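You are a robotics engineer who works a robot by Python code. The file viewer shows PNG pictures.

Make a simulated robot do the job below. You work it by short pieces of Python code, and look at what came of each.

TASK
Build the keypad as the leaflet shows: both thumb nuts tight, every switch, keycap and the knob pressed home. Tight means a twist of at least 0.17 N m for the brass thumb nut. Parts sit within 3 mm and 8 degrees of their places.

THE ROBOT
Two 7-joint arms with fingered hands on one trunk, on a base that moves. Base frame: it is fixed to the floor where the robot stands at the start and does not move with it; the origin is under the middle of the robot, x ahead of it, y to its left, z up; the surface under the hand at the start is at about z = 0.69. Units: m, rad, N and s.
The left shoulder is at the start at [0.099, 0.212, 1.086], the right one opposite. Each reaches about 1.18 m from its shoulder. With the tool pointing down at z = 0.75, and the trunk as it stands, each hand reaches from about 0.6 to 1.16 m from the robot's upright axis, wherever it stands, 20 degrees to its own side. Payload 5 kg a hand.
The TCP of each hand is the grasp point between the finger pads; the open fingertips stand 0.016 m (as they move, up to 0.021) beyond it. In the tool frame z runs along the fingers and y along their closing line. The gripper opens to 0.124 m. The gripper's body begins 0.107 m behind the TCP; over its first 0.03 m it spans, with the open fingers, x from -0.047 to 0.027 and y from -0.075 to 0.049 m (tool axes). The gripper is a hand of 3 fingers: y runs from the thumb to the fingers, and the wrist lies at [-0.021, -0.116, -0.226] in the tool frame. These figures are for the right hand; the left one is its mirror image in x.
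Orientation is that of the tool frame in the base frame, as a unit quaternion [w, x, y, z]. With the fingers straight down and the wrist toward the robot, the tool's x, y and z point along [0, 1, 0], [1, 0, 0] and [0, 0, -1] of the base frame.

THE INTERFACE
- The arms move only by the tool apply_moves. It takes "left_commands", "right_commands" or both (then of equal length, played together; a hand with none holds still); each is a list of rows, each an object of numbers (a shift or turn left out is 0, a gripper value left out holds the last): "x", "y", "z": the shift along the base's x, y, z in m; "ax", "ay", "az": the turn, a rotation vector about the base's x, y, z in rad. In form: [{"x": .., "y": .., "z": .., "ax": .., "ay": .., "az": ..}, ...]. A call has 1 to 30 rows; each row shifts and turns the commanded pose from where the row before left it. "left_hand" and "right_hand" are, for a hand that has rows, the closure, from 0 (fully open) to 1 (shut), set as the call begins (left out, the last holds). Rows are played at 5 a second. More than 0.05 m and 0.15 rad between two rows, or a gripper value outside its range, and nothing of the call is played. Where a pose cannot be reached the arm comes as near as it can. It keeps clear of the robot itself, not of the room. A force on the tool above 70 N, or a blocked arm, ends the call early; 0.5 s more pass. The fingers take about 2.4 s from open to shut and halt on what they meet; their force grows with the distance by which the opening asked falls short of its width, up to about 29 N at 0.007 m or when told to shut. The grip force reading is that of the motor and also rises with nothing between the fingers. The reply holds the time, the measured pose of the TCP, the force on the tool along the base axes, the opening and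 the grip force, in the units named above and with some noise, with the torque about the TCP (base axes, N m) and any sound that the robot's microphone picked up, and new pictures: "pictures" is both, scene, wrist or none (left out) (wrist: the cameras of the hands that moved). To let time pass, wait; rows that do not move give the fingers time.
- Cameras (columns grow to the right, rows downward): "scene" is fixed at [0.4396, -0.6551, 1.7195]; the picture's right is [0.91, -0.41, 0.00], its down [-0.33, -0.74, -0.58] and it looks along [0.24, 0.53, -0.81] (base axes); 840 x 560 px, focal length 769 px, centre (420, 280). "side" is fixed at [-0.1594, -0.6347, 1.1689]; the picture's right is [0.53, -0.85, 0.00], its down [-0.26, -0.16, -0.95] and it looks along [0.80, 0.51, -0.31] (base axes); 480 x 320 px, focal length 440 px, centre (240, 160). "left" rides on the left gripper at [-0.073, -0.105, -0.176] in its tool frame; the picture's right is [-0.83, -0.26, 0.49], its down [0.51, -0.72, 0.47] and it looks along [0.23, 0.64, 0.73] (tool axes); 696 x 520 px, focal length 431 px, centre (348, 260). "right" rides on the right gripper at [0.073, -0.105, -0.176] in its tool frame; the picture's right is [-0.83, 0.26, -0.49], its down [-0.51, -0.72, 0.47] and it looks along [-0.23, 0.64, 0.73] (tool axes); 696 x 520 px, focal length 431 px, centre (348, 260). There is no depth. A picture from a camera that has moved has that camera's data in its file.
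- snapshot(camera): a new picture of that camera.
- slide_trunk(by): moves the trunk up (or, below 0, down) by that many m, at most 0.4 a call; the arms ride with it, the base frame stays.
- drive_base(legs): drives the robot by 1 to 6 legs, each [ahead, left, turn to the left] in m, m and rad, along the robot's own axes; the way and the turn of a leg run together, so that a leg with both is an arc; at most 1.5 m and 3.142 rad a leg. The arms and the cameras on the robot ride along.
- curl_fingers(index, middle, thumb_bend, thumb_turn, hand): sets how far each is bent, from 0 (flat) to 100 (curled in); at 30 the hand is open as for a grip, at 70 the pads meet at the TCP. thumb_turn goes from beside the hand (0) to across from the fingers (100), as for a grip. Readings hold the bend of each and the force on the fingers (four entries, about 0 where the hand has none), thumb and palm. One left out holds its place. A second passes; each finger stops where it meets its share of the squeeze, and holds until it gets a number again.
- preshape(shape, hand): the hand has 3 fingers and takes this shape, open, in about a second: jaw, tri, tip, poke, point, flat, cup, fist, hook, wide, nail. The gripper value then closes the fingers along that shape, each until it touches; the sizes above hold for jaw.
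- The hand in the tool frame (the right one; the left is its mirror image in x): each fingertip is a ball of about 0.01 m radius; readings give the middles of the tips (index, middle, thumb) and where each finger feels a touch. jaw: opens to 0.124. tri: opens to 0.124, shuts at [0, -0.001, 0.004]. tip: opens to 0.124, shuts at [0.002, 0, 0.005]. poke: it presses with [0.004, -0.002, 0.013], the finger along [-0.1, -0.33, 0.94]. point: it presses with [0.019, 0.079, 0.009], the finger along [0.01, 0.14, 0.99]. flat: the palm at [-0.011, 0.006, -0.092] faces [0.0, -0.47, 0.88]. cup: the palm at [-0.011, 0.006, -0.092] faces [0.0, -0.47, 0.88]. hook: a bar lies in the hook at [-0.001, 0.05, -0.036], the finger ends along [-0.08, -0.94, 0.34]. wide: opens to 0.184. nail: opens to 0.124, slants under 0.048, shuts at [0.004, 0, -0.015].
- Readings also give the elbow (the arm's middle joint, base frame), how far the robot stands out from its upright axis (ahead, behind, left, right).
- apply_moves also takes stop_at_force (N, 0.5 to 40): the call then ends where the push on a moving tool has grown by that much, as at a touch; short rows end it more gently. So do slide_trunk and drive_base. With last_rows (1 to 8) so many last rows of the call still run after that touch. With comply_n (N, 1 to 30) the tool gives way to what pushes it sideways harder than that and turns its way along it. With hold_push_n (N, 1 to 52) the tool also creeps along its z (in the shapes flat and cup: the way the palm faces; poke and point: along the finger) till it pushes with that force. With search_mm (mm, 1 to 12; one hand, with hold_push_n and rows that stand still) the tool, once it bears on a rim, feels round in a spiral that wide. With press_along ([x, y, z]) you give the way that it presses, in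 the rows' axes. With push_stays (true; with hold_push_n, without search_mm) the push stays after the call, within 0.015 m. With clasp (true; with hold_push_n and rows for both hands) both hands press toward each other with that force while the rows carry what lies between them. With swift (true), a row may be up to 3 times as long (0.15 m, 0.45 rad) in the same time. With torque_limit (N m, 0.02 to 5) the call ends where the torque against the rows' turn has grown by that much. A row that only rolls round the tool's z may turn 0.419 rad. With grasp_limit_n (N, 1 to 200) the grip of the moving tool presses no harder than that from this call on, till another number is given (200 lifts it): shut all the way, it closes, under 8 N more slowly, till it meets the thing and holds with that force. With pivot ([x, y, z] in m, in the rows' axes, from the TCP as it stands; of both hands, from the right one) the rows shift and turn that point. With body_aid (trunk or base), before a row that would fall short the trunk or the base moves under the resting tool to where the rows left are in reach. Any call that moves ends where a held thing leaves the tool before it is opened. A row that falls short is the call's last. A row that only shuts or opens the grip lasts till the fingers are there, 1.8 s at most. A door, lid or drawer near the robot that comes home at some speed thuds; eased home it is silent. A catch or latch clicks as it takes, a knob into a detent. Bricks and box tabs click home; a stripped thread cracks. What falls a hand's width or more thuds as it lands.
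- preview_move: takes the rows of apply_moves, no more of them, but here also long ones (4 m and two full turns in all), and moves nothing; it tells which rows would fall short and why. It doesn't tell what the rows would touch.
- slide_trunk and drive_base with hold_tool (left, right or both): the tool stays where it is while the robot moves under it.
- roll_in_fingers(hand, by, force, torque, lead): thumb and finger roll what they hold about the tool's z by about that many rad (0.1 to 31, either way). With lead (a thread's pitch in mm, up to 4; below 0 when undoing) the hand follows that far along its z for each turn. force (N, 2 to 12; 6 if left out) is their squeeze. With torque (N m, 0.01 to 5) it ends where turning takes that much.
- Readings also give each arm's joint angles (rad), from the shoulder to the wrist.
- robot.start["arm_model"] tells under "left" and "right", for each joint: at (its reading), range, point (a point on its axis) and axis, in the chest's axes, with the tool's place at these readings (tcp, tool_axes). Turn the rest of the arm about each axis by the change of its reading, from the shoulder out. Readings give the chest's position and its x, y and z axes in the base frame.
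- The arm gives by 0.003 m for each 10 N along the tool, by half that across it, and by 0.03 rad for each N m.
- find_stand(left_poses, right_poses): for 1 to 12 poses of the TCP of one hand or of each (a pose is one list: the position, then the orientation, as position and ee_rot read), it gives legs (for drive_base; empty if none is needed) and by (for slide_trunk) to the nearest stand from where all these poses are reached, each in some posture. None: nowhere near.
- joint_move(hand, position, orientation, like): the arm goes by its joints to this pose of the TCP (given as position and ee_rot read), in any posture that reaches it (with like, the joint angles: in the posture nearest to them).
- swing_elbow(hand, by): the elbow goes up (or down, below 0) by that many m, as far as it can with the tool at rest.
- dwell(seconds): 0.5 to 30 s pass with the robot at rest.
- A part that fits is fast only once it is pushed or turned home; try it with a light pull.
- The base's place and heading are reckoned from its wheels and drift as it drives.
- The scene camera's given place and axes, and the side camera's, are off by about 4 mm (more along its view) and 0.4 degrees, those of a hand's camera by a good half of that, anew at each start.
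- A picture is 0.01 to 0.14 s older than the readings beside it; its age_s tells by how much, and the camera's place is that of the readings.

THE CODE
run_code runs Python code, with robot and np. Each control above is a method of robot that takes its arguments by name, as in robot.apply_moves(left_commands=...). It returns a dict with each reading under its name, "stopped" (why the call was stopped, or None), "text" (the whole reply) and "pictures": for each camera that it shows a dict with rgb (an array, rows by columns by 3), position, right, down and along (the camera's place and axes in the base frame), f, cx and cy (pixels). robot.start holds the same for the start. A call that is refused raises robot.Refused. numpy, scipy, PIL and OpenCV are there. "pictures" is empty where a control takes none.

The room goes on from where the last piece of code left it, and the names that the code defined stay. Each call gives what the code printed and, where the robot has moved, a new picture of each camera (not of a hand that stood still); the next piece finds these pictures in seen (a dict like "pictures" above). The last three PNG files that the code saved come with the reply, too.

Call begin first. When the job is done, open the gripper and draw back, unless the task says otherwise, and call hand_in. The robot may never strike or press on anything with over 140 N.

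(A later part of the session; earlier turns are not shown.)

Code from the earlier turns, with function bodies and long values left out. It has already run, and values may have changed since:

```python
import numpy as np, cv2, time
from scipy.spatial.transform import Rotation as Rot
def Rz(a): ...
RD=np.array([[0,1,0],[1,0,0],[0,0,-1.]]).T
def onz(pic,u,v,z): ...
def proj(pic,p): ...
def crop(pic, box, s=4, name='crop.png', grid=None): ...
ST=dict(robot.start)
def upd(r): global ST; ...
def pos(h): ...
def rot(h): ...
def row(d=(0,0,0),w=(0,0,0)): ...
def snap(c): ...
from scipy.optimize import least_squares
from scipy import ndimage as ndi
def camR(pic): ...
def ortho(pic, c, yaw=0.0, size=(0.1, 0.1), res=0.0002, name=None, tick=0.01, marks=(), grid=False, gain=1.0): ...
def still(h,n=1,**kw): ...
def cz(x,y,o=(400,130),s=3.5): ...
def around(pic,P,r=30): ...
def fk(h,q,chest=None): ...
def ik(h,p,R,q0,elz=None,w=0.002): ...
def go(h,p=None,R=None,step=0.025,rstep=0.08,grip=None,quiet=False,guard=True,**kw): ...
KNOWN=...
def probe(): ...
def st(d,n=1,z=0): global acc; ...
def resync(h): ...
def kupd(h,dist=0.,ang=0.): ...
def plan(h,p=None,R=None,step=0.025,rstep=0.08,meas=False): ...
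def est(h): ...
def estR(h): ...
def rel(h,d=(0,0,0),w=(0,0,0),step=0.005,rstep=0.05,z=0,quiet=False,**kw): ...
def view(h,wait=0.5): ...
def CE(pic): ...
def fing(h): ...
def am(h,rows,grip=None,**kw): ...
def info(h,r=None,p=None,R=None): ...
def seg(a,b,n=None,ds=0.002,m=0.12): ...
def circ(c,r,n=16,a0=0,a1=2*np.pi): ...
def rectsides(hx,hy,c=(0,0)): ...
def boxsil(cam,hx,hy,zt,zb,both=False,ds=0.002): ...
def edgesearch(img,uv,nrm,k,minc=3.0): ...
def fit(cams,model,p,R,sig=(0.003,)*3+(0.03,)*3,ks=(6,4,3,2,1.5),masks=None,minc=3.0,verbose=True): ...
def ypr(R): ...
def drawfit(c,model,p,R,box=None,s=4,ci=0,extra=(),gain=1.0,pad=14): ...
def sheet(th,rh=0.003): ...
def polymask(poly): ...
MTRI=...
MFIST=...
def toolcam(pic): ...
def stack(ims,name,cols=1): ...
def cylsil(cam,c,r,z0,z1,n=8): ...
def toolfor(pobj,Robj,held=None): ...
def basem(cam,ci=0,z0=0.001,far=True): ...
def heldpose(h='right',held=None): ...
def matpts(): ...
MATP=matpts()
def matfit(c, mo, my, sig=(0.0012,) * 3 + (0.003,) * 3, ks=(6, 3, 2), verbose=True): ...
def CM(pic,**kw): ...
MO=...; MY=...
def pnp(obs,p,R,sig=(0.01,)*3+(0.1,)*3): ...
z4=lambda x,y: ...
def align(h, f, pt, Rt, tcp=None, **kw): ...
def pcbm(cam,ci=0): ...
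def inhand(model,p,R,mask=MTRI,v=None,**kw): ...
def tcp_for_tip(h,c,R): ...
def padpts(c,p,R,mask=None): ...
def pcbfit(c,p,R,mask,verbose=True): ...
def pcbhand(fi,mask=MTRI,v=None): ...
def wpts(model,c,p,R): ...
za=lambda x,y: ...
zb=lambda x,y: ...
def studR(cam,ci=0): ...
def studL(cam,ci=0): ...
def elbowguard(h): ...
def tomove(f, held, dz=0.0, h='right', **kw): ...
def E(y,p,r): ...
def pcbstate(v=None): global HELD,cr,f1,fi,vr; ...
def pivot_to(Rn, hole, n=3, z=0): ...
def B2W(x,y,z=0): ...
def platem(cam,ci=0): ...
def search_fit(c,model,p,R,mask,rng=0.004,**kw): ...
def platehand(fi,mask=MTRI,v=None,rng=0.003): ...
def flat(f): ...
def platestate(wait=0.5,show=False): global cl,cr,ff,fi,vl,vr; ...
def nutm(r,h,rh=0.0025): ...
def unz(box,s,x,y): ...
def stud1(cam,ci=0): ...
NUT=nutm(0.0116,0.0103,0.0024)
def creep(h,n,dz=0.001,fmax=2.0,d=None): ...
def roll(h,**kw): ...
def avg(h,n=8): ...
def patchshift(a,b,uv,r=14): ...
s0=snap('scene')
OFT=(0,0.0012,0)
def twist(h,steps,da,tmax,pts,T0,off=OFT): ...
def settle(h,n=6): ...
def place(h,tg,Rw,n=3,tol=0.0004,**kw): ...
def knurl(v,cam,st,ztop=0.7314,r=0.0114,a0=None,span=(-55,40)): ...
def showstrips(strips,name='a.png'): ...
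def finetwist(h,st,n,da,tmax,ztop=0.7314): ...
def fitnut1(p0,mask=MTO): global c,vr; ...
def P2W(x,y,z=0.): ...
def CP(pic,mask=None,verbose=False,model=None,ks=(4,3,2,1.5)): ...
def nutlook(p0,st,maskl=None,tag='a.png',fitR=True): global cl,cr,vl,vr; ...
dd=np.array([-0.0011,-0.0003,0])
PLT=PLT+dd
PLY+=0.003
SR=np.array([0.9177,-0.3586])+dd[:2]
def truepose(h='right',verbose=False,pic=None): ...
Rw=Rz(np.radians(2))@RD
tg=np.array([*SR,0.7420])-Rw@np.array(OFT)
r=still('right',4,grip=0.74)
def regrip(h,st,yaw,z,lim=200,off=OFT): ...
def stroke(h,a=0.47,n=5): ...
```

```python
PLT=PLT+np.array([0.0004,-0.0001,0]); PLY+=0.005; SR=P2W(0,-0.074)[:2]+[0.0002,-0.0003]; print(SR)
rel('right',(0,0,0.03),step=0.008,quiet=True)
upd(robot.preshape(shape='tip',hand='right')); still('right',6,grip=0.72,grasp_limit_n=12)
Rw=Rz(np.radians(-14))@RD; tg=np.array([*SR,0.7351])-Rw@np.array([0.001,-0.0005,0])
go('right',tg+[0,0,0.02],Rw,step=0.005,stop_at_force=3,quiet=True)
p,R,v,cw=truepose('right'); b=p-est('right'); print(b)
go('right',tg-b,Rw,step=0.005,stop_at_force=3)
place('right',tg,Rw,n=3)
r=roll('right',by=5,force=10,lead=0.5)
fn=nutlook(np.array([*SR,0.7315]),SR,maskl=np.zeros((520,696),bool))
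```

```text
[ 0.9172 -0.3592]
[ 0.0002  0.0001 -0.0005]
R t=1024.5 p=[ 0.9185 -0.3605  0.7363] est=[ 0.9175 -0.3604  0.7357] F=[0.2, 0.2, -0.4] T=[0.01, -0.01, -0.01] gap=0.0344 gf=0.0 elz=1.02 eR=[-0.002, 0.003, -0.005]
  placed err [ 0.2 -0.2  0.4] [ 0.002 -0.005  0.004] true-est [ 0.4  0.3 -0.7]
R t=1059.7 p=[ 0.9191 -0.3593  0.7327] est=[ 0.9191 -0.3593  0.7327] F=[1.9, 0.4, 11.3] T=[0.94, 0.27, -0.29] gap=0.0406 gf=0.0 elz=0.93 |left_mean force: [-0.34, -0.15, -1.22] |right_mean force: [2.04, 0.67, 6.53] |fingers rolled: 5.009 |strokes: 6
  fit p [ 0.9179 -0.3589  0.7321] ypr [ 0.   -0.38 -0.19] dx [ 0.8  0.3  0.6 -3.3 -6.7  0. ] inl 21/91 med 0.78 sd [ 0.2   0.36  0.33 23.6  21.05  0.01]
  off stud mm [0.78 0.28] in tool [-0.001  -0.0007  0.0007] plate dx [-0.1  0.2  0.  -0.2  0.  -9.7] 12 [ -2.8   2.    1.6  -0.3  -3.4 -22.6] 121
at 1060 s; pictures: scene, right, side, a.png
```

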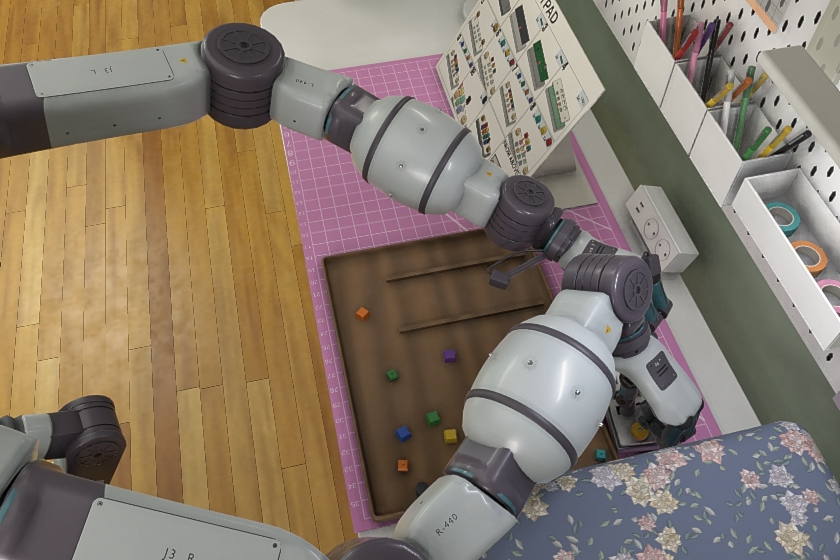

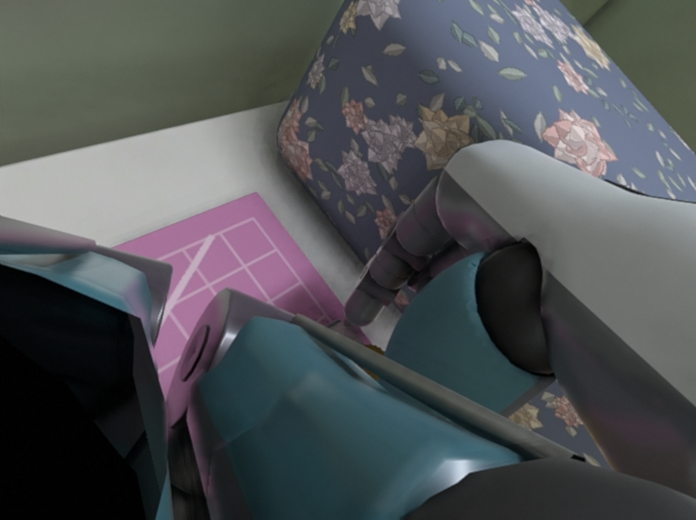

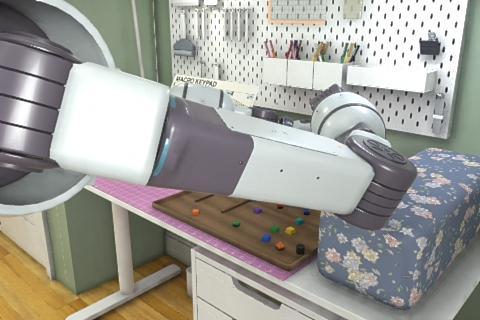

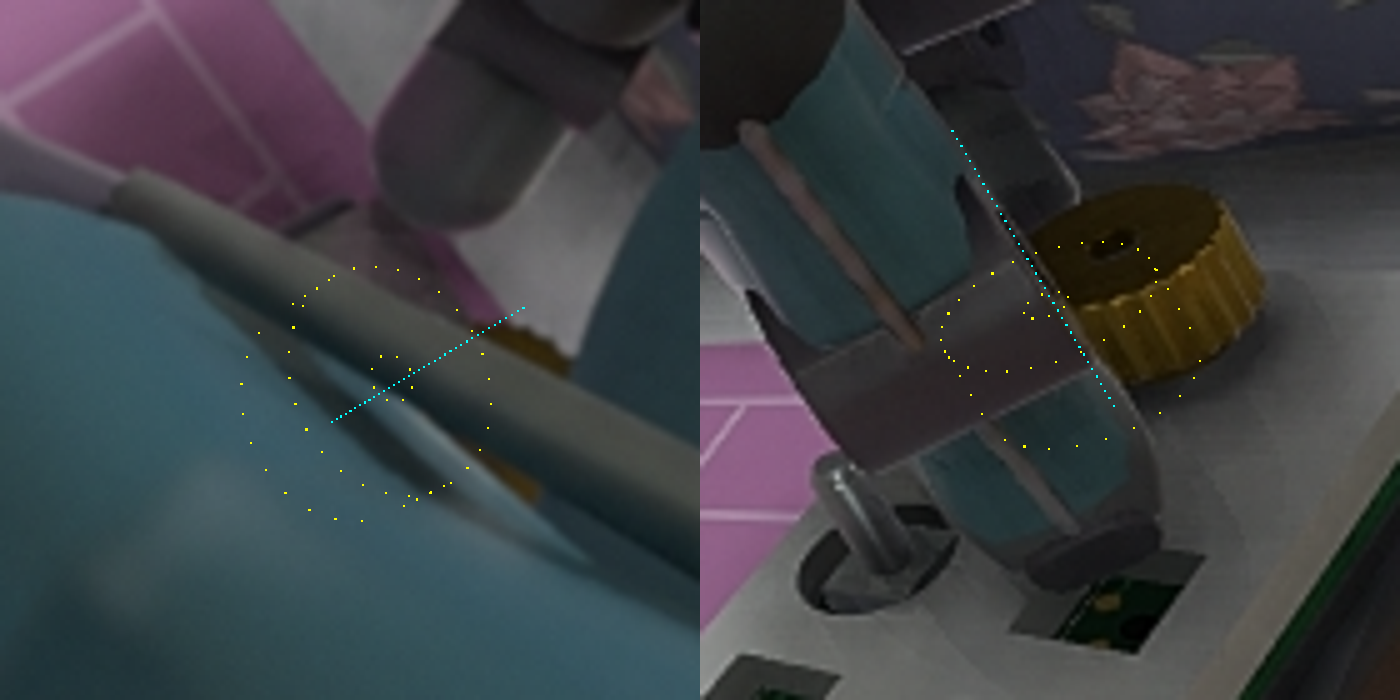

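```python
print(r['text'])
print(np.round(ypr(rot('right')@RD.T),1))
r=rel('right',(0,0,0.012),step=0.006); print(ST['left_wrist_force'],ST['left_ft_torque'])
```

```text
time_s: 1059.7
left_position: [0.9708, -0.2689, 0.7964]
left_ee_rot: [0.339, 0.896, 0.27, 0.102]
left_wrist_force: [0.3, 0.7, -2.9]
left_mean force: [-0.34, -0.15, -1.22]
left_ft_torque: [-0.16, -0.14, 0.08]
left_finger_gap: 0.0
left_grasp_force: 0.1
left_shape: fist
left_bend: [100.0, 100.0, 84.0, 83.0]
left_finger forces: [0.1, 0.0, 0.1, 0.0, 0.0, 0.1]
left_fingertips: [[-0.0081, -0.0059, -0.0697], [0.0141, -0.0083, -0.0693], [-0.0271, 0.0185, -0.0221]]
left_joint angles: [2.011, 0.173, -1.681, 1.065, 0.091, 0.07, 1.365]
left_elbow: [0.5677, 0.2585, 0.9863]
right_position: [0.9191, -0.3593, 0.7327]
right_ee_rot: [-0.003, 0.989, 0.149, -0.003]
right_wrist_force: [1.9, 0.4, 11.3]
right_mean force: [2.04, 0.67, 6.53]
right_ft_torque: [0.94, 0.27, -0.29]
right_finger_gap: 0.0406
right_grasp_force: 0.0
right_shape: tip
right_bend: [56.0, 93.0, 57.0, 100.0]
right_finger forces: [0.0, 0.1, 0.1, 0.0, 0.0, 0.0]
right_fingertips: [[0.0011, 0.0311, 0.0047], [-0.0128, -0.0052, -0.0572], [-0.0007, -0.0316, 0.0033]]
right_joint angles: [1.773, 0.625, -1.094, 1.297, 0.546, -1.813, 1.726]
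right_elbow: [0.4757, -0.4672, 0.9278]
trunk travel left (down, up): [-0.272, 0.292]
robot x, y, heading: [0.0008, -0.0003, 0.001]
stands out: [1.001, 0.298, 0.345, 0.56]
chest position: [0.0827, 0.0002, 1.0944]
chest axes: [[0.806, -0.0001, -0.592], [0.0, 1.0, -0.0002], [0.592, 0.0002, 0.806]]
fingers rolled: 5.009
strokes: 6
[-73.    0.6  -0.3]
R t=1062.4 p=[ 0.9168 -0.3599  0.744 ] est=[ 0.9179 -0.3596  0.7443] F=[0.5, -0.1, -0.2] T=[0.02, 0.0, 0.04] gap=0.0399 gf=0.0 elz=0.93
[-0.3, 0.2, 0.1] [0.0, 0.0, -0.05]
at 1062 s; pictures: scene, right, side
```

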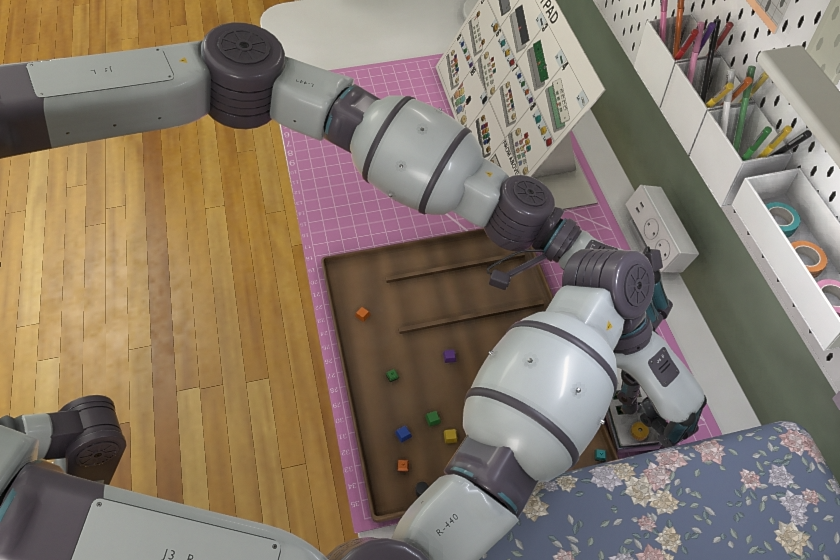

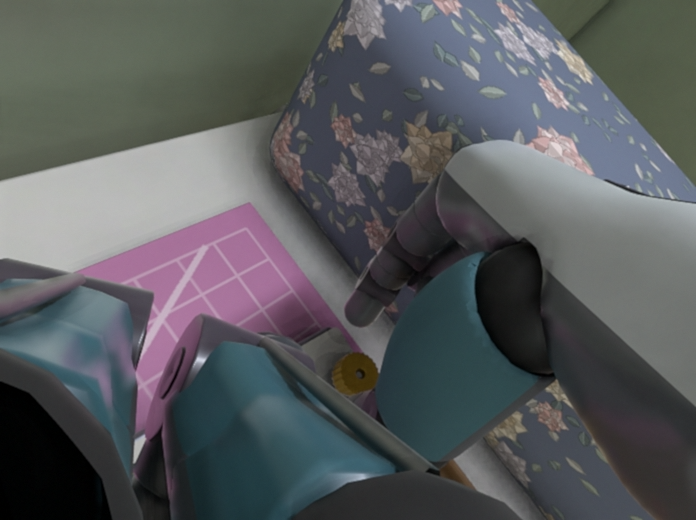

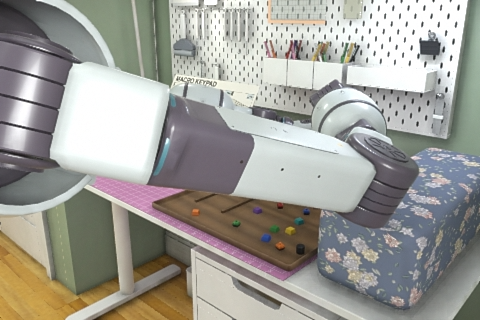

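```python
r=rel('right',(0,0,0.045),step=0.009,stop_at_force=5)
upd(robot.swing_elbow(hand='right',by=0.10)); print(ST['right_elbow'],ST['right_joint angles']); resync('right')
go('right',(0.89,-0.35,0.79),Rz(np.radians(-12))@RD,step=0.01,rstep=0.07)
print(ST['right_joint angles'])
vr=view('right'); vl=view('left',0); cr=CM(vr); cl=CM(vl)
s1=snap('scene')
for nm,uv in [('orange cap',(365,313)),('tray TL',(327,256)),('box',(760,470)),('box2',(700,520)),('mat',(300,230)),('leaflet',(560,100)),('strip',(660,230))]:
    print(nm,patchshift(s0,s1,uv,12))
```

```text
R t=1064.6 p=[ 0.9201 -0.3595  0.7893] est=[ 0.9188 -0.3596  0.7893] F=[-0.7, 0.0, 0.8] T=[-0.02, 0.04, 0.0] gap=0.0399 gf=0.0 elz=0.95
[0.4902, -0.4868, 1.0457] [2.117, 0.691, -1.567, 1.326, 0.911, -1.714, 1.881]
R t=1070.3 p=[ 0.8886 -0.3498  0.7912] est=[ 0.8889 -0.3498  0.7907] F=[0.4, -0.8, 0.5] T=[0.06, -0.02, 0.0] gap=0.0399 gf=0.0 elz=1.06 eR=[-0.004, -0.001, -0.003]
[2.105, 0.965, -1.574, 1.618, 0.967, -1.101, 1.019]
  mat x [ 4.7  0.6 -0.7 -1.1 -4.2  6.6] n 121 med 0.14 sd [0.53 0.48 0.4  1.31 1.92 0.83]
  mat x [ 0.7  2.8  0.1  1.  -0.3  4.7] n 36 med 0.15 sd [0.82 0.59 0.8  2.22 2.4  2.3 ]
orange cap (array([-2.28,  1.34]), 0.94)
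tray TL (array([-1.76,  1.16]), 0.99)
box (array([-0.02,  0.01]), 1.0)
box2 (array([-0.  ,  0.01]), 1.0)
mat (array([0.31, 0.38]), 0.67)
leaflet (array([-0.66,  1.96]), 0.9)
strip (array([ 0.  , -0.02]), 0.99)
at 1071 s; pictures: scene, right, side
```

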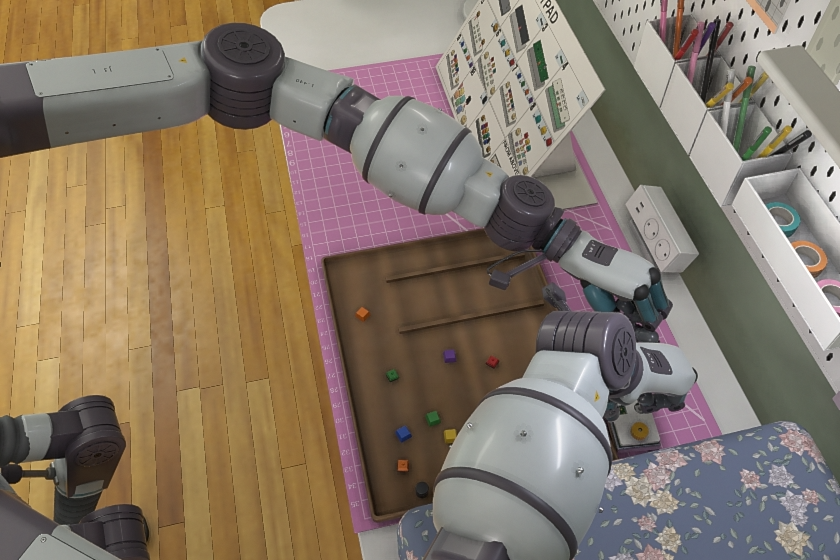

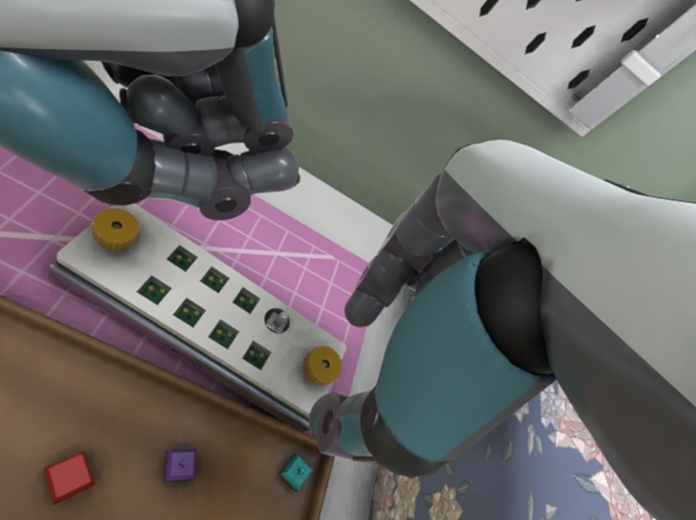

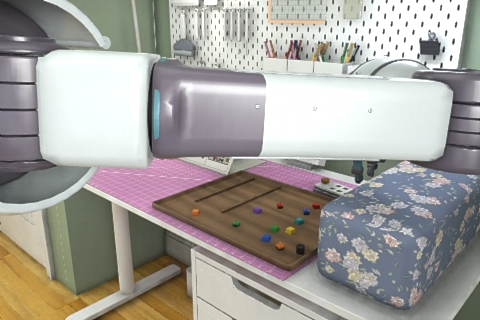

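```python
cc=np.array([0.72,0.0,0.6921]); res=0.001
def ort(pic,c,size): return np.asarray(ortho(pic,c,0.,size,res,tick=None)).astype(np.float32).mean(2)
def shiftat(a,b,P,size=0.05):
    A=np.asarray(ortho(a,P,0.,(size,size),0.0005,tick=None)).astype(np.float32).mean(2); B=np.asarray(ortho(b,P,0.,(size,size),0.0005,tick=None)).astype(np.float32).mean(2)
    W=np.array([[1,0,4],[0,1,6]],np.float32)
    try: cc_,W=cv2.findTransformECC(A,B,W,cv2.MOTION_TRANSLATION,(3,100,1e-5),None,3)
    except Exception as e: return None
    return np.array([-W[1,2],-W[0,2]])*0.0005,cc_
PP=[];DD=[]
for uv in [(300,200),(320,180),(350,230),(310,240),(340,215),(318,290),(330,350),(340,420),(352,480),(362,520),(590,215),(605,220),(700,425)]:
    P=onz(s0,*uv,0.6921); o=shiftat(s0,s1,P,0.04)
    print(uv,P,o)
    if o is not None and o[1]>0.9: PP.append(P[:2]); DD.append(o[0])
PP=np.array(PP); DD=np.array(DD)
fm=least_squares(lambda x:((PP-[0.8,-0.1])@Rz(x[2])[:2,:2].T+[0.8,-0.1]+x[:2]-PP-DD).ravel(),[0,0,0],loss='soft_l1',f_scale=0.0003); print(fm.x,np.round(fm.fun*1000,1))
stack([crop(s,(260,160,740,540),2,None) for s in (s0,s1)],'a.png',2)
```

```text
(300, 200) [0.6201 0.2626 0.6921] (array([-0.0014, -0.0019], dtype=float32), 0.6889093105254503)
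(320, 180) [0.669  0.2934 0.6921] (array([-0.0023, -0.0017], dtype=float32), 0.9719787762352142)
(350, 230) [0.6761 0.162  0.6921] (array([-0.0033, -0.0019], dtype=float32), 0.7979962498910023)
(310, 240) [0.6059 0.1695 0.6921] (array([ 0.0002, -0.0022], dtype=float32), 0.4336968262878854)
(340, 215) [0.6724 0.2008 0.6921] (array([-0.003 , -0.0018], dtype=float32), 0.8770280177320566)
(318, 290) [0.5829 0.0658 0.6921] (array([-0.0011, -0.0016], dtype=float32), 0.7849777312013287)
(330, 350) [ 0.5613 -0.0482  0.6921] (array([-0.002 , -0.0019], dtype=float32), 0.8348457007909842)
(340, 420) [ 0.5335 -0.1646  0.6921] (array([-0.0029, -0.0009], dtype=float32), 0.8222581495703052)
(352, 480) [ 0.5164 -0.2561  0.6921] (array([-0.0036, -0.0016], dtype=float32), 0.7861528137936726)
(362, 520) [ 0.5084 -0.3135  0.6921] (array([-0.0037, -0.0008], dtype=float32), 0.628288497898628)
(590, 215) [1.0709 0.0209 0.6921] None
(605, 220) [1.0887 0.0004 0.6921] None
(700, 425) [ 1.0056 -0.3863  0.6921] None
[-0.0019 -0.0016  0.001 ] [ 0. -0.]
at 1071 s; pictures: a.png
```

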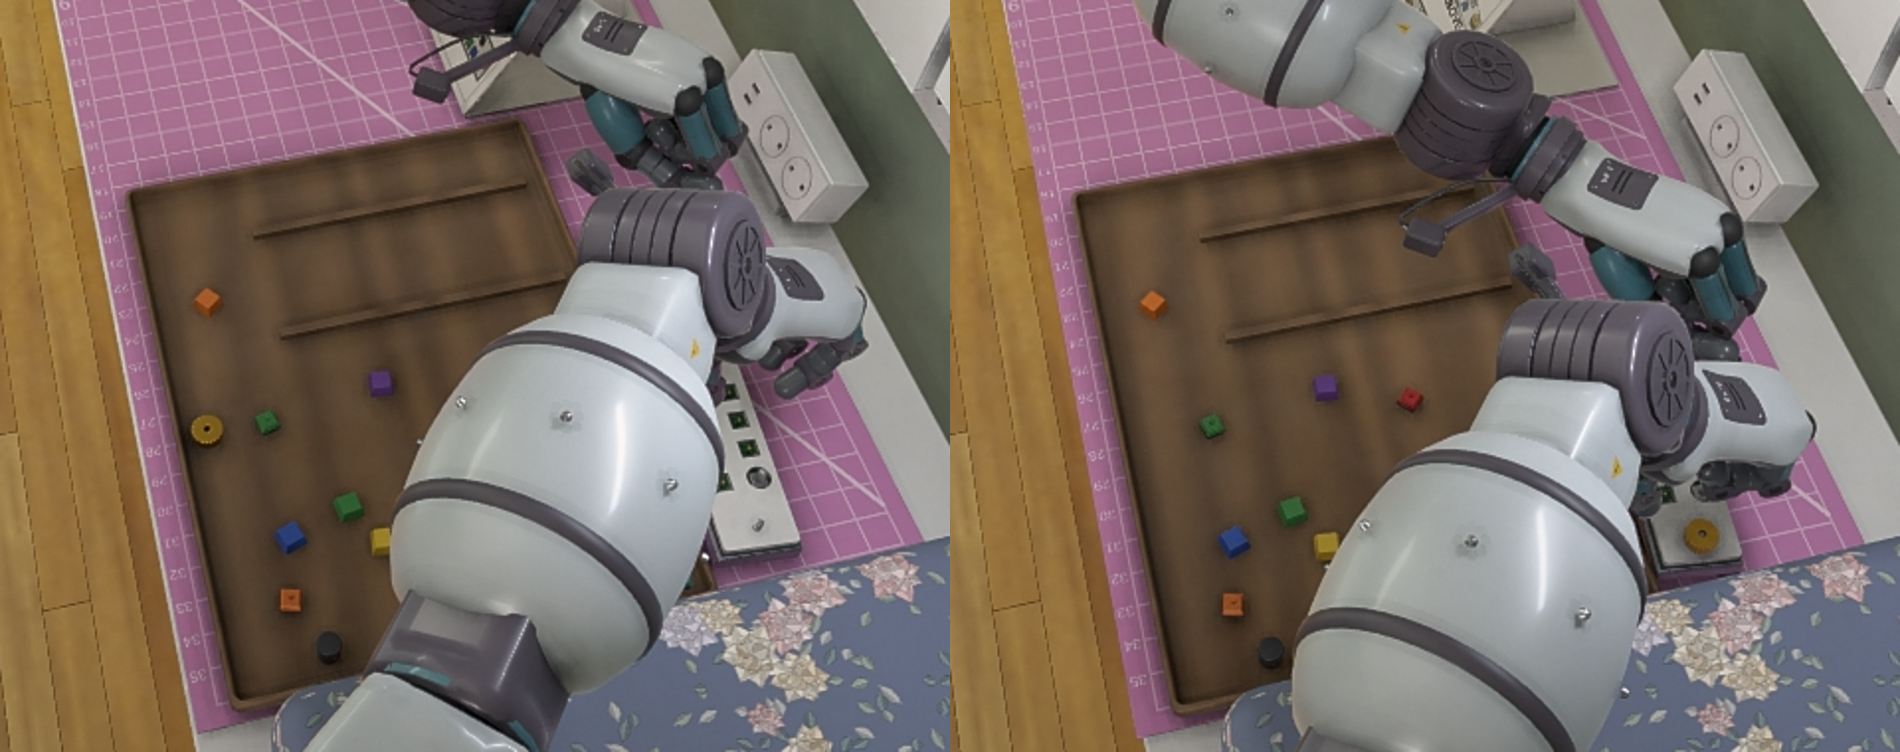

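```python
MO0=MO.copy(); MY0=MY; print(MO,np.degrees(MY))
def asnp(p):
    q=dict(p)
    for k in ('position','right','down','along'): q[k]=np.array(p[k],float)
    return q
cs0=matfit(asnp(s0),MO0,MY0,sig=(0.005,)*3+(0.008,)*3,ks=(4,3,2))
cs0=matfit(cs0,MO0,MY0,sig=(0.003,)*3+(0.004,)*3,ks=(2,1.5))
cs1=dict(cs0); cs1['rgb']=s1['rgb']
def ridge(c,mo,my):
    g=c.setdefault('_r',None)
    if g is None:
        a=np.asarray(c['rgb']).astype(np.float32); G=a[...,1]
        pink=ndi.gaussian_filter(((a[...,0]>a[...,1]*1.08)&(a[...,2]>a[...,1]*1.05)&(a[...,0]>50)).astype(float),2)>0.9
        g=((ndi.gaussian_filter(G,0.8)-ndi.gaussian_filter(G,2.5))*pink).astype(np.float32); c['_r']=g
    Pw=MATP[:,:3]@Rz(my).T+mo; Pw=Pw[(Pw-c['position'])@c['along']>0.05]; uv=proj(c,Pw)
    return ndi.map_coordinates(g,[uv[:,1],uv[:,0]],order=1,mode='constant').sum()
piv=np.array([0.95,-0.3,0.6921])
def mpose(x): return piv+Rz(x[2])@(MO0-piv)+[x[0],x[1],0], MY0+x[2]
from scipy.optimize import minimize
cs1.pop('_r',None)
for nm,cams in [('scene0',[cs0]),('scene',[cs1]),('right',[CE(vr)]),('left',[CE(vl)])]:
    best=max(((sum(ridge(c,*mpose((dx,dy,da))) for c in cams),dx,dy,da) for dx in np.arange(-0.012,0.003,0.001) for dy in np.arange(-0.008,0.004,0.001) for da in np.arange(-0.02,0.011,0.003)))
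    s=minimize(lambda x:-sum(ridge(c,*mpose(x*1e-3)) for c in cams),np.array(best[1:])*1e3,method='Nelder-Mead',options=dict(initial_simplex=np.array(best[1:])*1e3+np.vstack([np.zeros(3),np.eye(3)*0.7])))
    print(nm,np.round(s.x,2),-s.fun)
    if nm=='scene': XS=s.x*1e-3
```

```text
[ 1.0203 -0.4049  0.6921] -10.52219350400692
  mat x [ 1.8 -3.9 -0.5  3.4 -1.2  4.9] n 395 med 0.10 sd [2.02 1.99 1.76 1.72 1.55 1.02]
  mat x [ 0.5 -0.6 -0.4  0.5  0.2  0.3] n 403 med 0.10 sd [1.67 1.54 1.41 1.33 1.32 0.8 ]
scene0 [ 0.05  0.15 -0.05] 3106.76416015625
scene [-7.43 -4.06 -8.51] 1843.203369140625
right [-7.21 -2.65 -3.29] 1434.306396484375
left [-7.4  -0.96 -6.94] 1018.8355712890625
at 1071 s; pictures: none, as the robot has not moved
```

```python
MO,MY=mpose(XS); print(MO,np.degrees(MY))
cr=CM(vr); cl=CM(vl)
pR=onz(cr,325,363,0.7314); pL=onz(cr,117,225,0.7314); print(pR,pL,np.linalg.norm(pR-pL))
p0=(pR+pL)/2; p0[2]=0.718; y0=np.arctan2(*(pL-pR)[[1,0]])-np.pi/2
fp=fit([cr,cl],platem,p0,Rz(y0),sig=(0.002,0.002,0.001,0.003,0.003,0.02),masks=[MTRI,MFIST],ks=(5,4,3,2,1.5))
for c_,m in ((cr,MTRI),(cl,MFIST)): fit([c_],platem,fp['p'],fp['R'],sig=(0.002,0.002,0.0003,0.002,0.002,0.02),masks=[m],ks=(3,2,1.5))
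PLT=np.array([*fp['p'][:2],0.718]); PLY=np.radians(ypr(fp['R'])[0])
SR=P2W(0,-0.074)[:2]; SL=P2W(0,0.074)[:2]
cr=CP(vr); cl=CP(vl)
fn=fit([cr,cl],NUT,(*SR,0.7314),np.eye(3),sig=(0.002,0.002,0.002,0.01,0.01,1e-5),ks=(4,3,2,1.5)); print(SR)
fl=fit([cr],NUT,(*SL,0.7314),np.eye(3),sig=(0.0003,0.0003,0.002,0.01,0.01,1e-5),ks=(4,3,2,1.5)); print(SL)
stack([drawfit(cr,platem,PLT,Rz(PLY),s=3,pad=30),drawfit(cl,platem,PLT,Rz(PLY),s=3,pad=30)],'a.png',2)
```

```text
[ 1.012  -0.4095  0.6921] -11.009799379155002
  mat x [-0.7 -2.   0.2 -2.2  1.3 -1.5] n 120 med 0.16 sd [0.52 0.49 0.4  1.33 1.91 0.83]
  mat x [ 0.3 -1.5 -0.1 -0.6 -0.9 -0.3] n 68 med 0.08 sd [0.71 0.56 0.67 1.51 2.07 1.91]
[ 0.9061 -0.3645  0.7314] [ 0.9522 -0.224   0.7314] 0.14787132393290556
  fit p [ 0.9295 -0.294   0.7167] ypr [-17.76  -0.25  -0.05] dx [ 0.4  0.3 -1.3 -2.1 -4.   7.4] inl 434/580 med 0.40 sd [0.07 0.08 0.1  1.65 1.92 1.4 ]
  fit p [ 0.9295 -0.2937  0.7172] ypr [-17.71  -0.34  -0.06] dx [ 0.   0.2  0.4 -0.6 -1.3  0.8] inl 266/316 med 0.23 sd [0.12 0.07 0.23 1.88 1.84 1.44]
  fit p [ 0.9286 -0.2934  0.7174] ypr [-17.81  -0.38  -0.05] dx [-0.9  0.6  0.6 -0.8 -2.1 -0.9] inl 247/264 med 0.13 sd [0.18 0.21 0.2  1.49 1.39 1.96]
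  fit p [ 0.9063 -0.3645  0.732 ] ypr [0.   0.12 0.06] dx [-0.6 -0.1  0.6  1.   2.1  0. ] inl 89/108 med 0.29 sd [0.15 0.21 0.2  7.92 8.26 0.01]
[ 0.9069 -0.3644]
  fit p [ 0.9522 -0.2241  0.7317] ypr [ 0.   -0.09 -0.06] dx [ 0.1 -0.6  0.3 -1.1 -1.6 -0. ] inl 43/54 med 0.29 sd [0.28 0.12 0.5  9.31 9.22 0.01]
[ 0.9521 -0.2235]
at 1071 s; pictures: a.png
```

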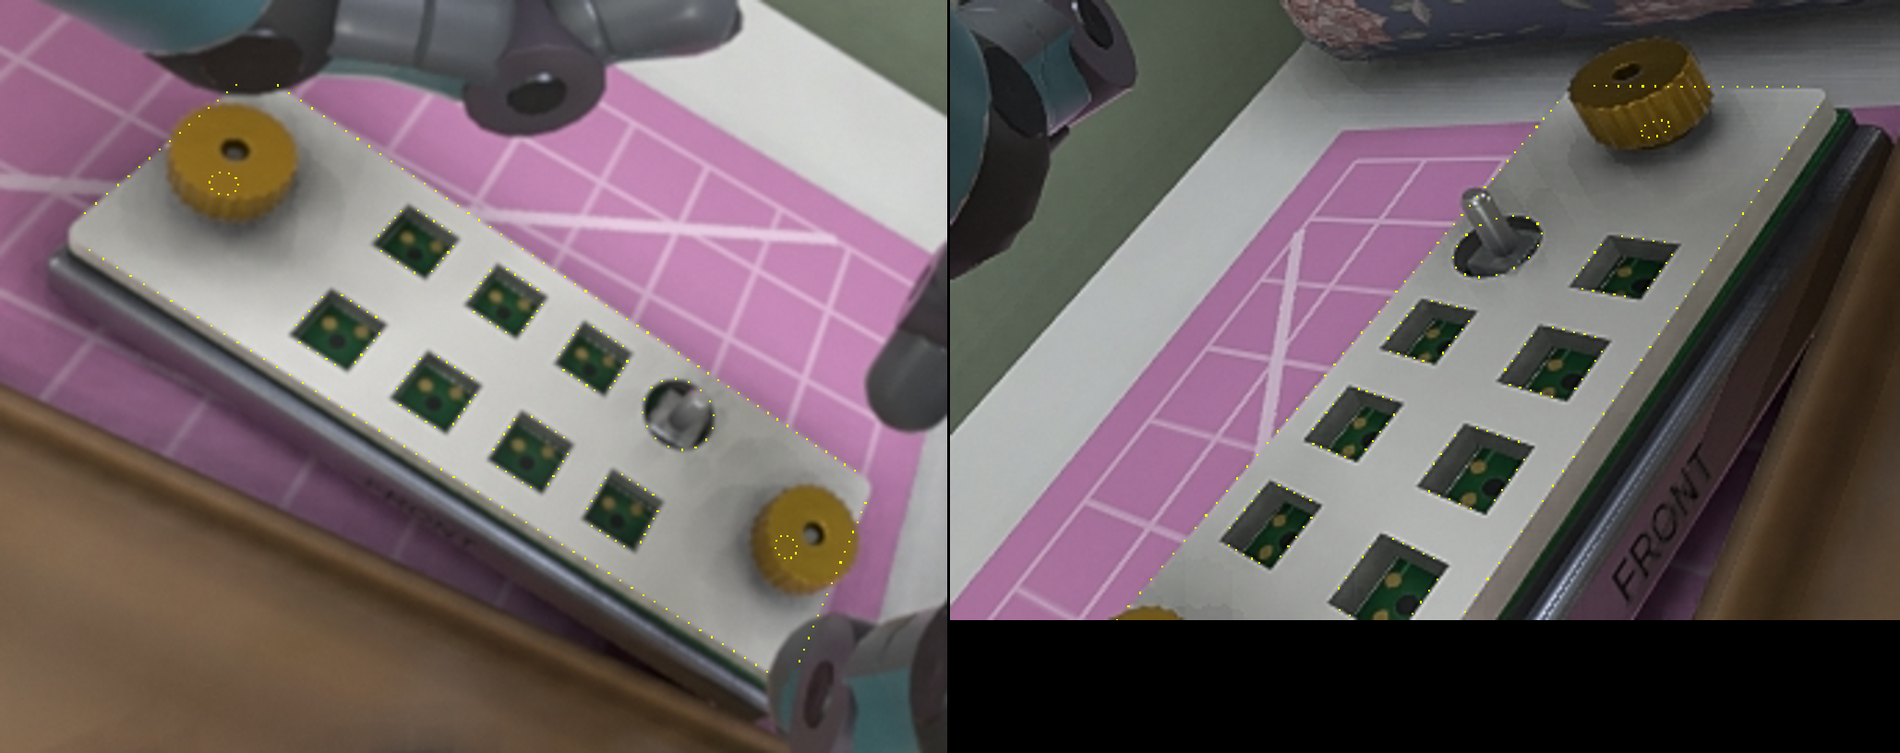

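```python
def basefront(cam,ci=0): return basem(cam,ci,far=False)
fb=fit([cr,cl],basefront,PLT-[0,0,0.009],Rz(PLY),sig=(0.002,0.002,0.0005,0.002,0.002,0.02),masks=[MTRI,MFIST],ks=(4,3,2,1.5))
print('base in plate frame',Rz(-PLY)@(fb['p']-PLT),ypr(fb['R'])[0]-np.degrees(PLY))
A=ortho(cr,PLT,PLY,(0.2,0.08),0.00012,tick=0.01,gain=1.3)
stack([A,drawfit(cl,basefront,fb['p'],fb['R'],s=3,box=(400,290,696,520),gain=1.5)],'a.png',1)
```

```text
fit p [ 0.9292 -0.2942  0.7089] ypr [-17.17   0.    -0.  ] dx [-0.3 -0.2 -0.1 -0.1  0.  10.2] inl 37/96 med 0.35 sd [0.16 0.18 0.29 1.97 1.99 3.  ]
base in plate frame [-0.0003 -0.0003 -0.0091] 0.5835514694987367
at 1071 s; pictures: a.png
```

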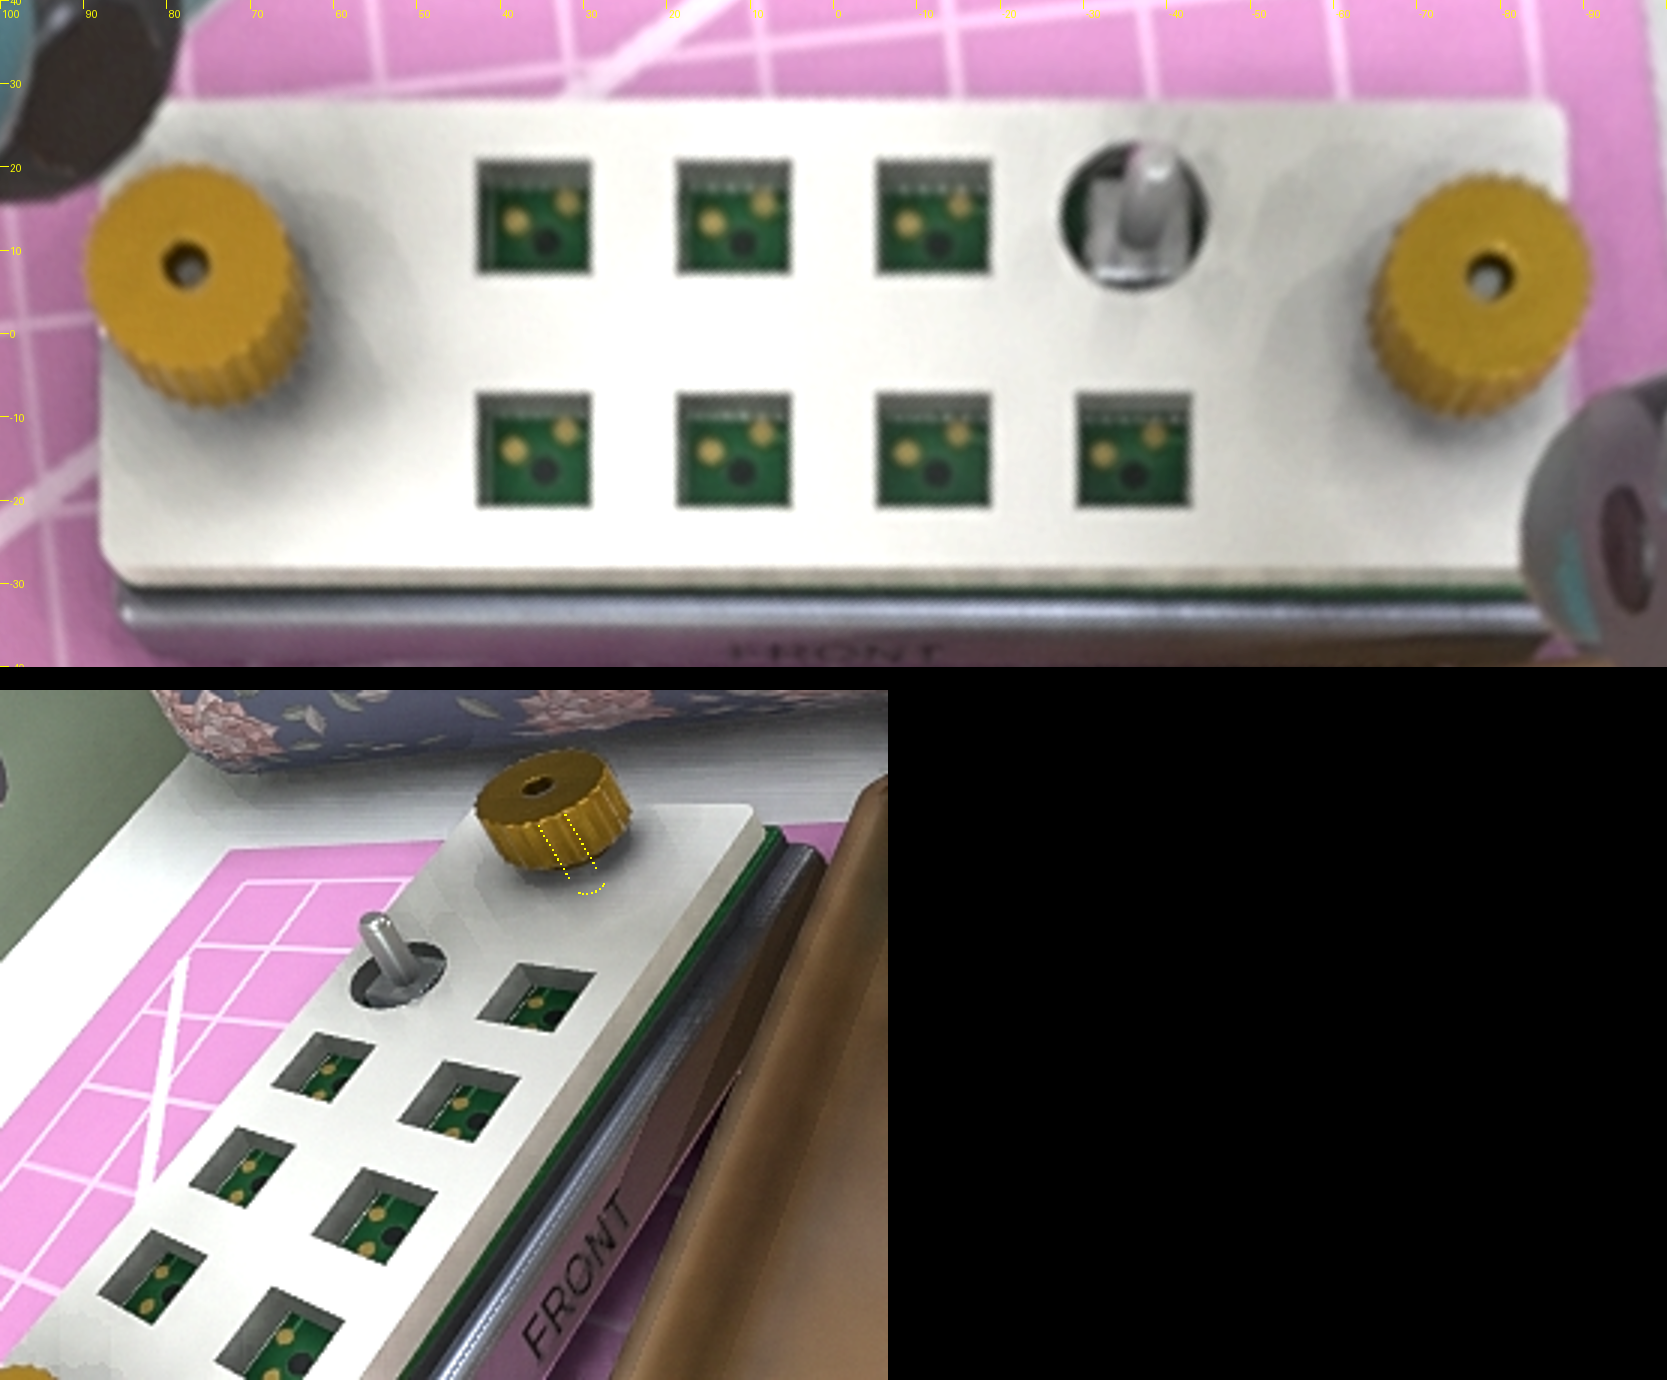

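```python
SR=np.array([0.9064,-0.3645]); SL=np.array([0.9521,-0.2239])
upd(robot.preshape(shape='tri',hand='right')); still('right',6,grip=0.74,grasp_limit_n=200)
go('left',est('left')+[-0.004,0.004,0.0],None,quiet=True)
Rw=Rz(np.radians(0))@RD; tg=np.array([*SR,0.745])-Rw@np.array(OFT)
go('right',tg+[0,0,0.025],Rw,step=0.008,stop_at_force=3,quiet=True)
go('right',tg,Rw,step=0.005,stop_at_force=3)
cref=CP(view('left',0))
def finetwist(h,st,n,da,tmax,ztop=0.7314,navg=3,show=True):
    strips=[knurl(snap('left'),cref,st,ztop,span=(-70,70))]
    F,T=avg(h,3); print('start T %.3f'%T[2],np.round(F,1),'gap',ST[h+'_finger_gap']); out=[]
    for i in range(n):
        o=estR(h)@np.array(OFT); d=o-Rz(-da)@o
        d[:2]+=np.clip(F[:2]*0.00013,-0.0007,0.0007)*(np.linalg.norm(F[:2])>1.5)
        r=am(h,[row(d,(0,0,-da))]); T1=ST[h+'_ft_torque'][2]
        ex=[(k,r[k]) for k in r if k not in KNOWN and 'touch' not in k and 'mean' not in k]
        F,T=avg(h,navg); Tz=(navg*T[2]+T1)/(navg+1)-np.cross(o,F)[2]; out.append(Tz)
        strips.append(knurl(snap('left'),cref,st,ztop,span=(-70,70)))
        print(' ',i,'yaw %.1f'%ypr(rot(h)@RD.T)[0],'T %.3f'%Tz,np.round(F,1),ST[h+'_finger_gap'],ex or '')
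        if Tz>tmax or F[2]>3 or np.linalg.norm(F[:2])>5.5 or r['stopped']: break
    if show: showstrips(strips)
    return out,F
regrip('right',SR,0,0.7348)
o,F=finetwist('right',SR,5,0.085,0.25)
r=still('right',4,grip=0.74); info('right',r)
```

```text
R t=1078.8 p=[ 0.906  -0.363   0.7446] est=[ 0.9055 -0.364   0.7449] F=[-1.2, 0.2, -1.2] T=[0.02, 0.02, 0.03] gap=0.0317 gf=0.0 elz=1.04 eR=[-0.003, 0.003, 0.003]
  placed err [-0.2 -0.5 -1.3] [ 0.001 -0.004  0.002] true-est [ 0.  -2.6 -0.2]
  (resync right [-1.6  1.5  5.3] [ 0.    -0.     0.003] )
start T 0.043 [-2.7  2.   7.2] gap 0.0125
  0 yaw -4.5 T 0.089 [-1.3  2.5  7.9] 0.0117 
R t=1090.2 p=[ 0.9036 -0.3612  0.7407] est=[ 0.9036 -0.3608  0.741 ] F=[-0.4, -0.2, -0.5] T=[0.0, 0.02, -0.01] gap=0.0320 gf=0.1 elz=1.04 |left_mean force: [0.04, 0.09, 0.18] |right_mean force: [-0.11, 0.01, -0.01]
at 1090 s; pictures: scene, right, left, side, a.png
```

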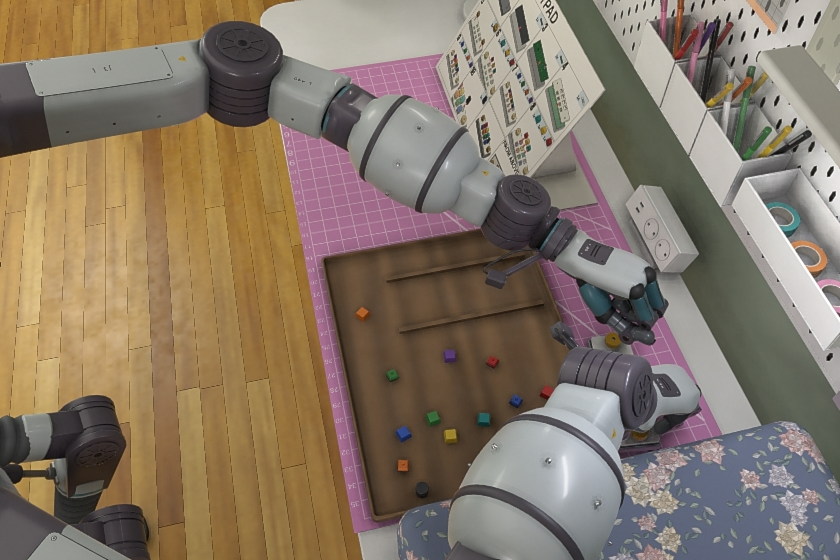

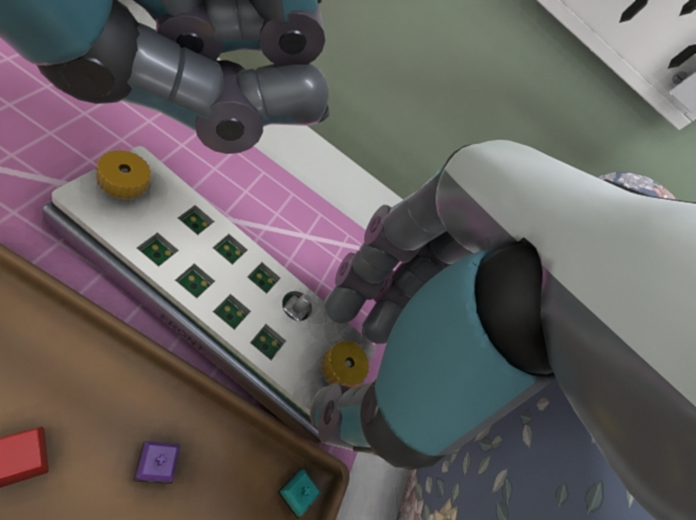

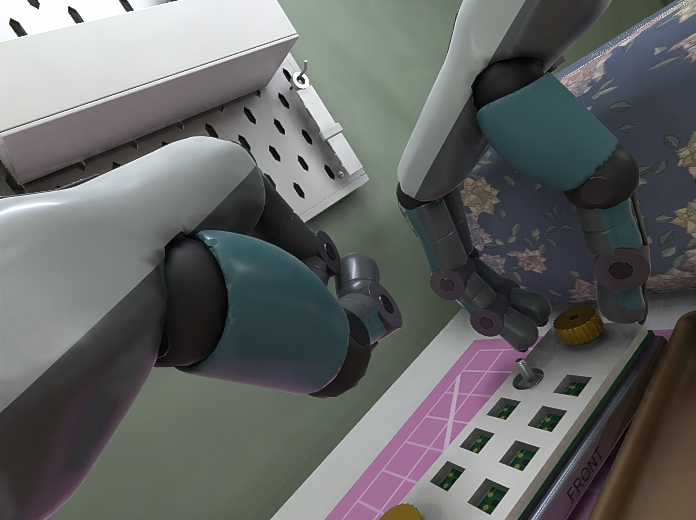

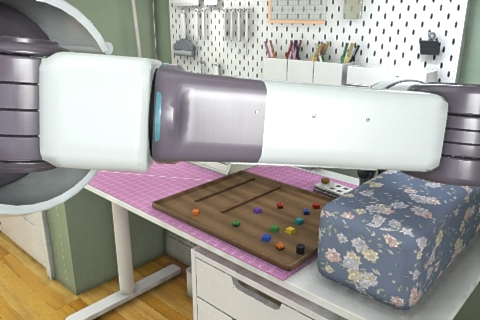

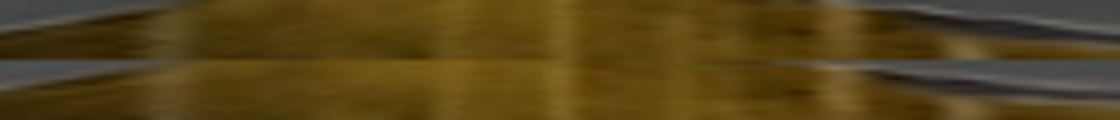

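```python
def descend(h,tg,Rw,ztol=0.0004,xytol=0.0007,n=12,fmax=1.5,verbose=False,gain=0.7):
    ok=False
    for i in range(n):
        p,R,v,cw=truepose(h); F=np.array(ST[h+'_mean force'])
        e=np.asarray(tg)-p; w=Rot.from_matrix(Rw@R.T).as_rotvec()
        if verbose: print('   e',np.round(e*1000,1),np.round(w,3),F,cw['inl'])
        low=e[2]>-ztol or F[2]>fmax
        if low and np.linalg.norm(e[:2])<xytol: ok=True; break
        if np.linalg.norm(e)>0.015: break
        d=e*gain; d[2]=0 if low else min(-0.0003,max(e[2]*0.65,-0.004))
        if np.linalg.norm(e[:2])<0.0003: d[:2]=0
        rel(h,d,w*gain*(np.abs(w).max()>0.008),step=0.005,quiet=True)
    print('  descend',i,'err',np.round(e*1000,1),np.round(w,3),'F',F,'ok' if ok else 'NOT OK')
    return ok,e
def regrip(h,st,yaw,z,lim=200,off=OFT,verbose=False):
    if ST[h+'_grasp_force']>1: still(h,4,grip=0.74)
    Rw=Rz(np.radians(yaw))@RD
    tg=np.array([st[0],st[1],z])-Rw@np.array(off)
    p,R,v,cw=truepose(h); b=p-est(h)
    go(h,tg-b+[0,0,0.004],Rw,step=0.003,rstep=0.08,quiet=True)
    ok,e=descend(h,tg,Rw,verbose=verbose)
    if ok and e[2]<0.0012:
        r=still(h,6,grip=1.0,grasp_limit_n=lim); return True
    return False
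if regrip('right',SR,0,0.7345,verbose=True):
    o,F=finetwist('right',SR,5,0.085,0.25)
    r=still('right',4,grip=0.74); info('right',r)
```

```text
(resync right [ 1.7 -0.6 -5.6] [-0.003 -0.003 -0.006] )
   e [-0.5  0.8  1. ] [ 0.001 -0.003  0.006] [ 0.12 -0.32  0.38] 266
   e [-0.4  0.8  1. ] [ 0.001 -0.003  0.003] [-0.13  0.34  0.75] 270
   e [0.5 0.2 1.3] [ 0.    -0.     0.003] [0.14 0.26 1.48] 264
  descend 2 err [0.5 0.2 1.3] [ 0.    -0.     0.003] F [0.14 0.26 1.48] ok
at 1094 s; pictures: scene, right, side
```

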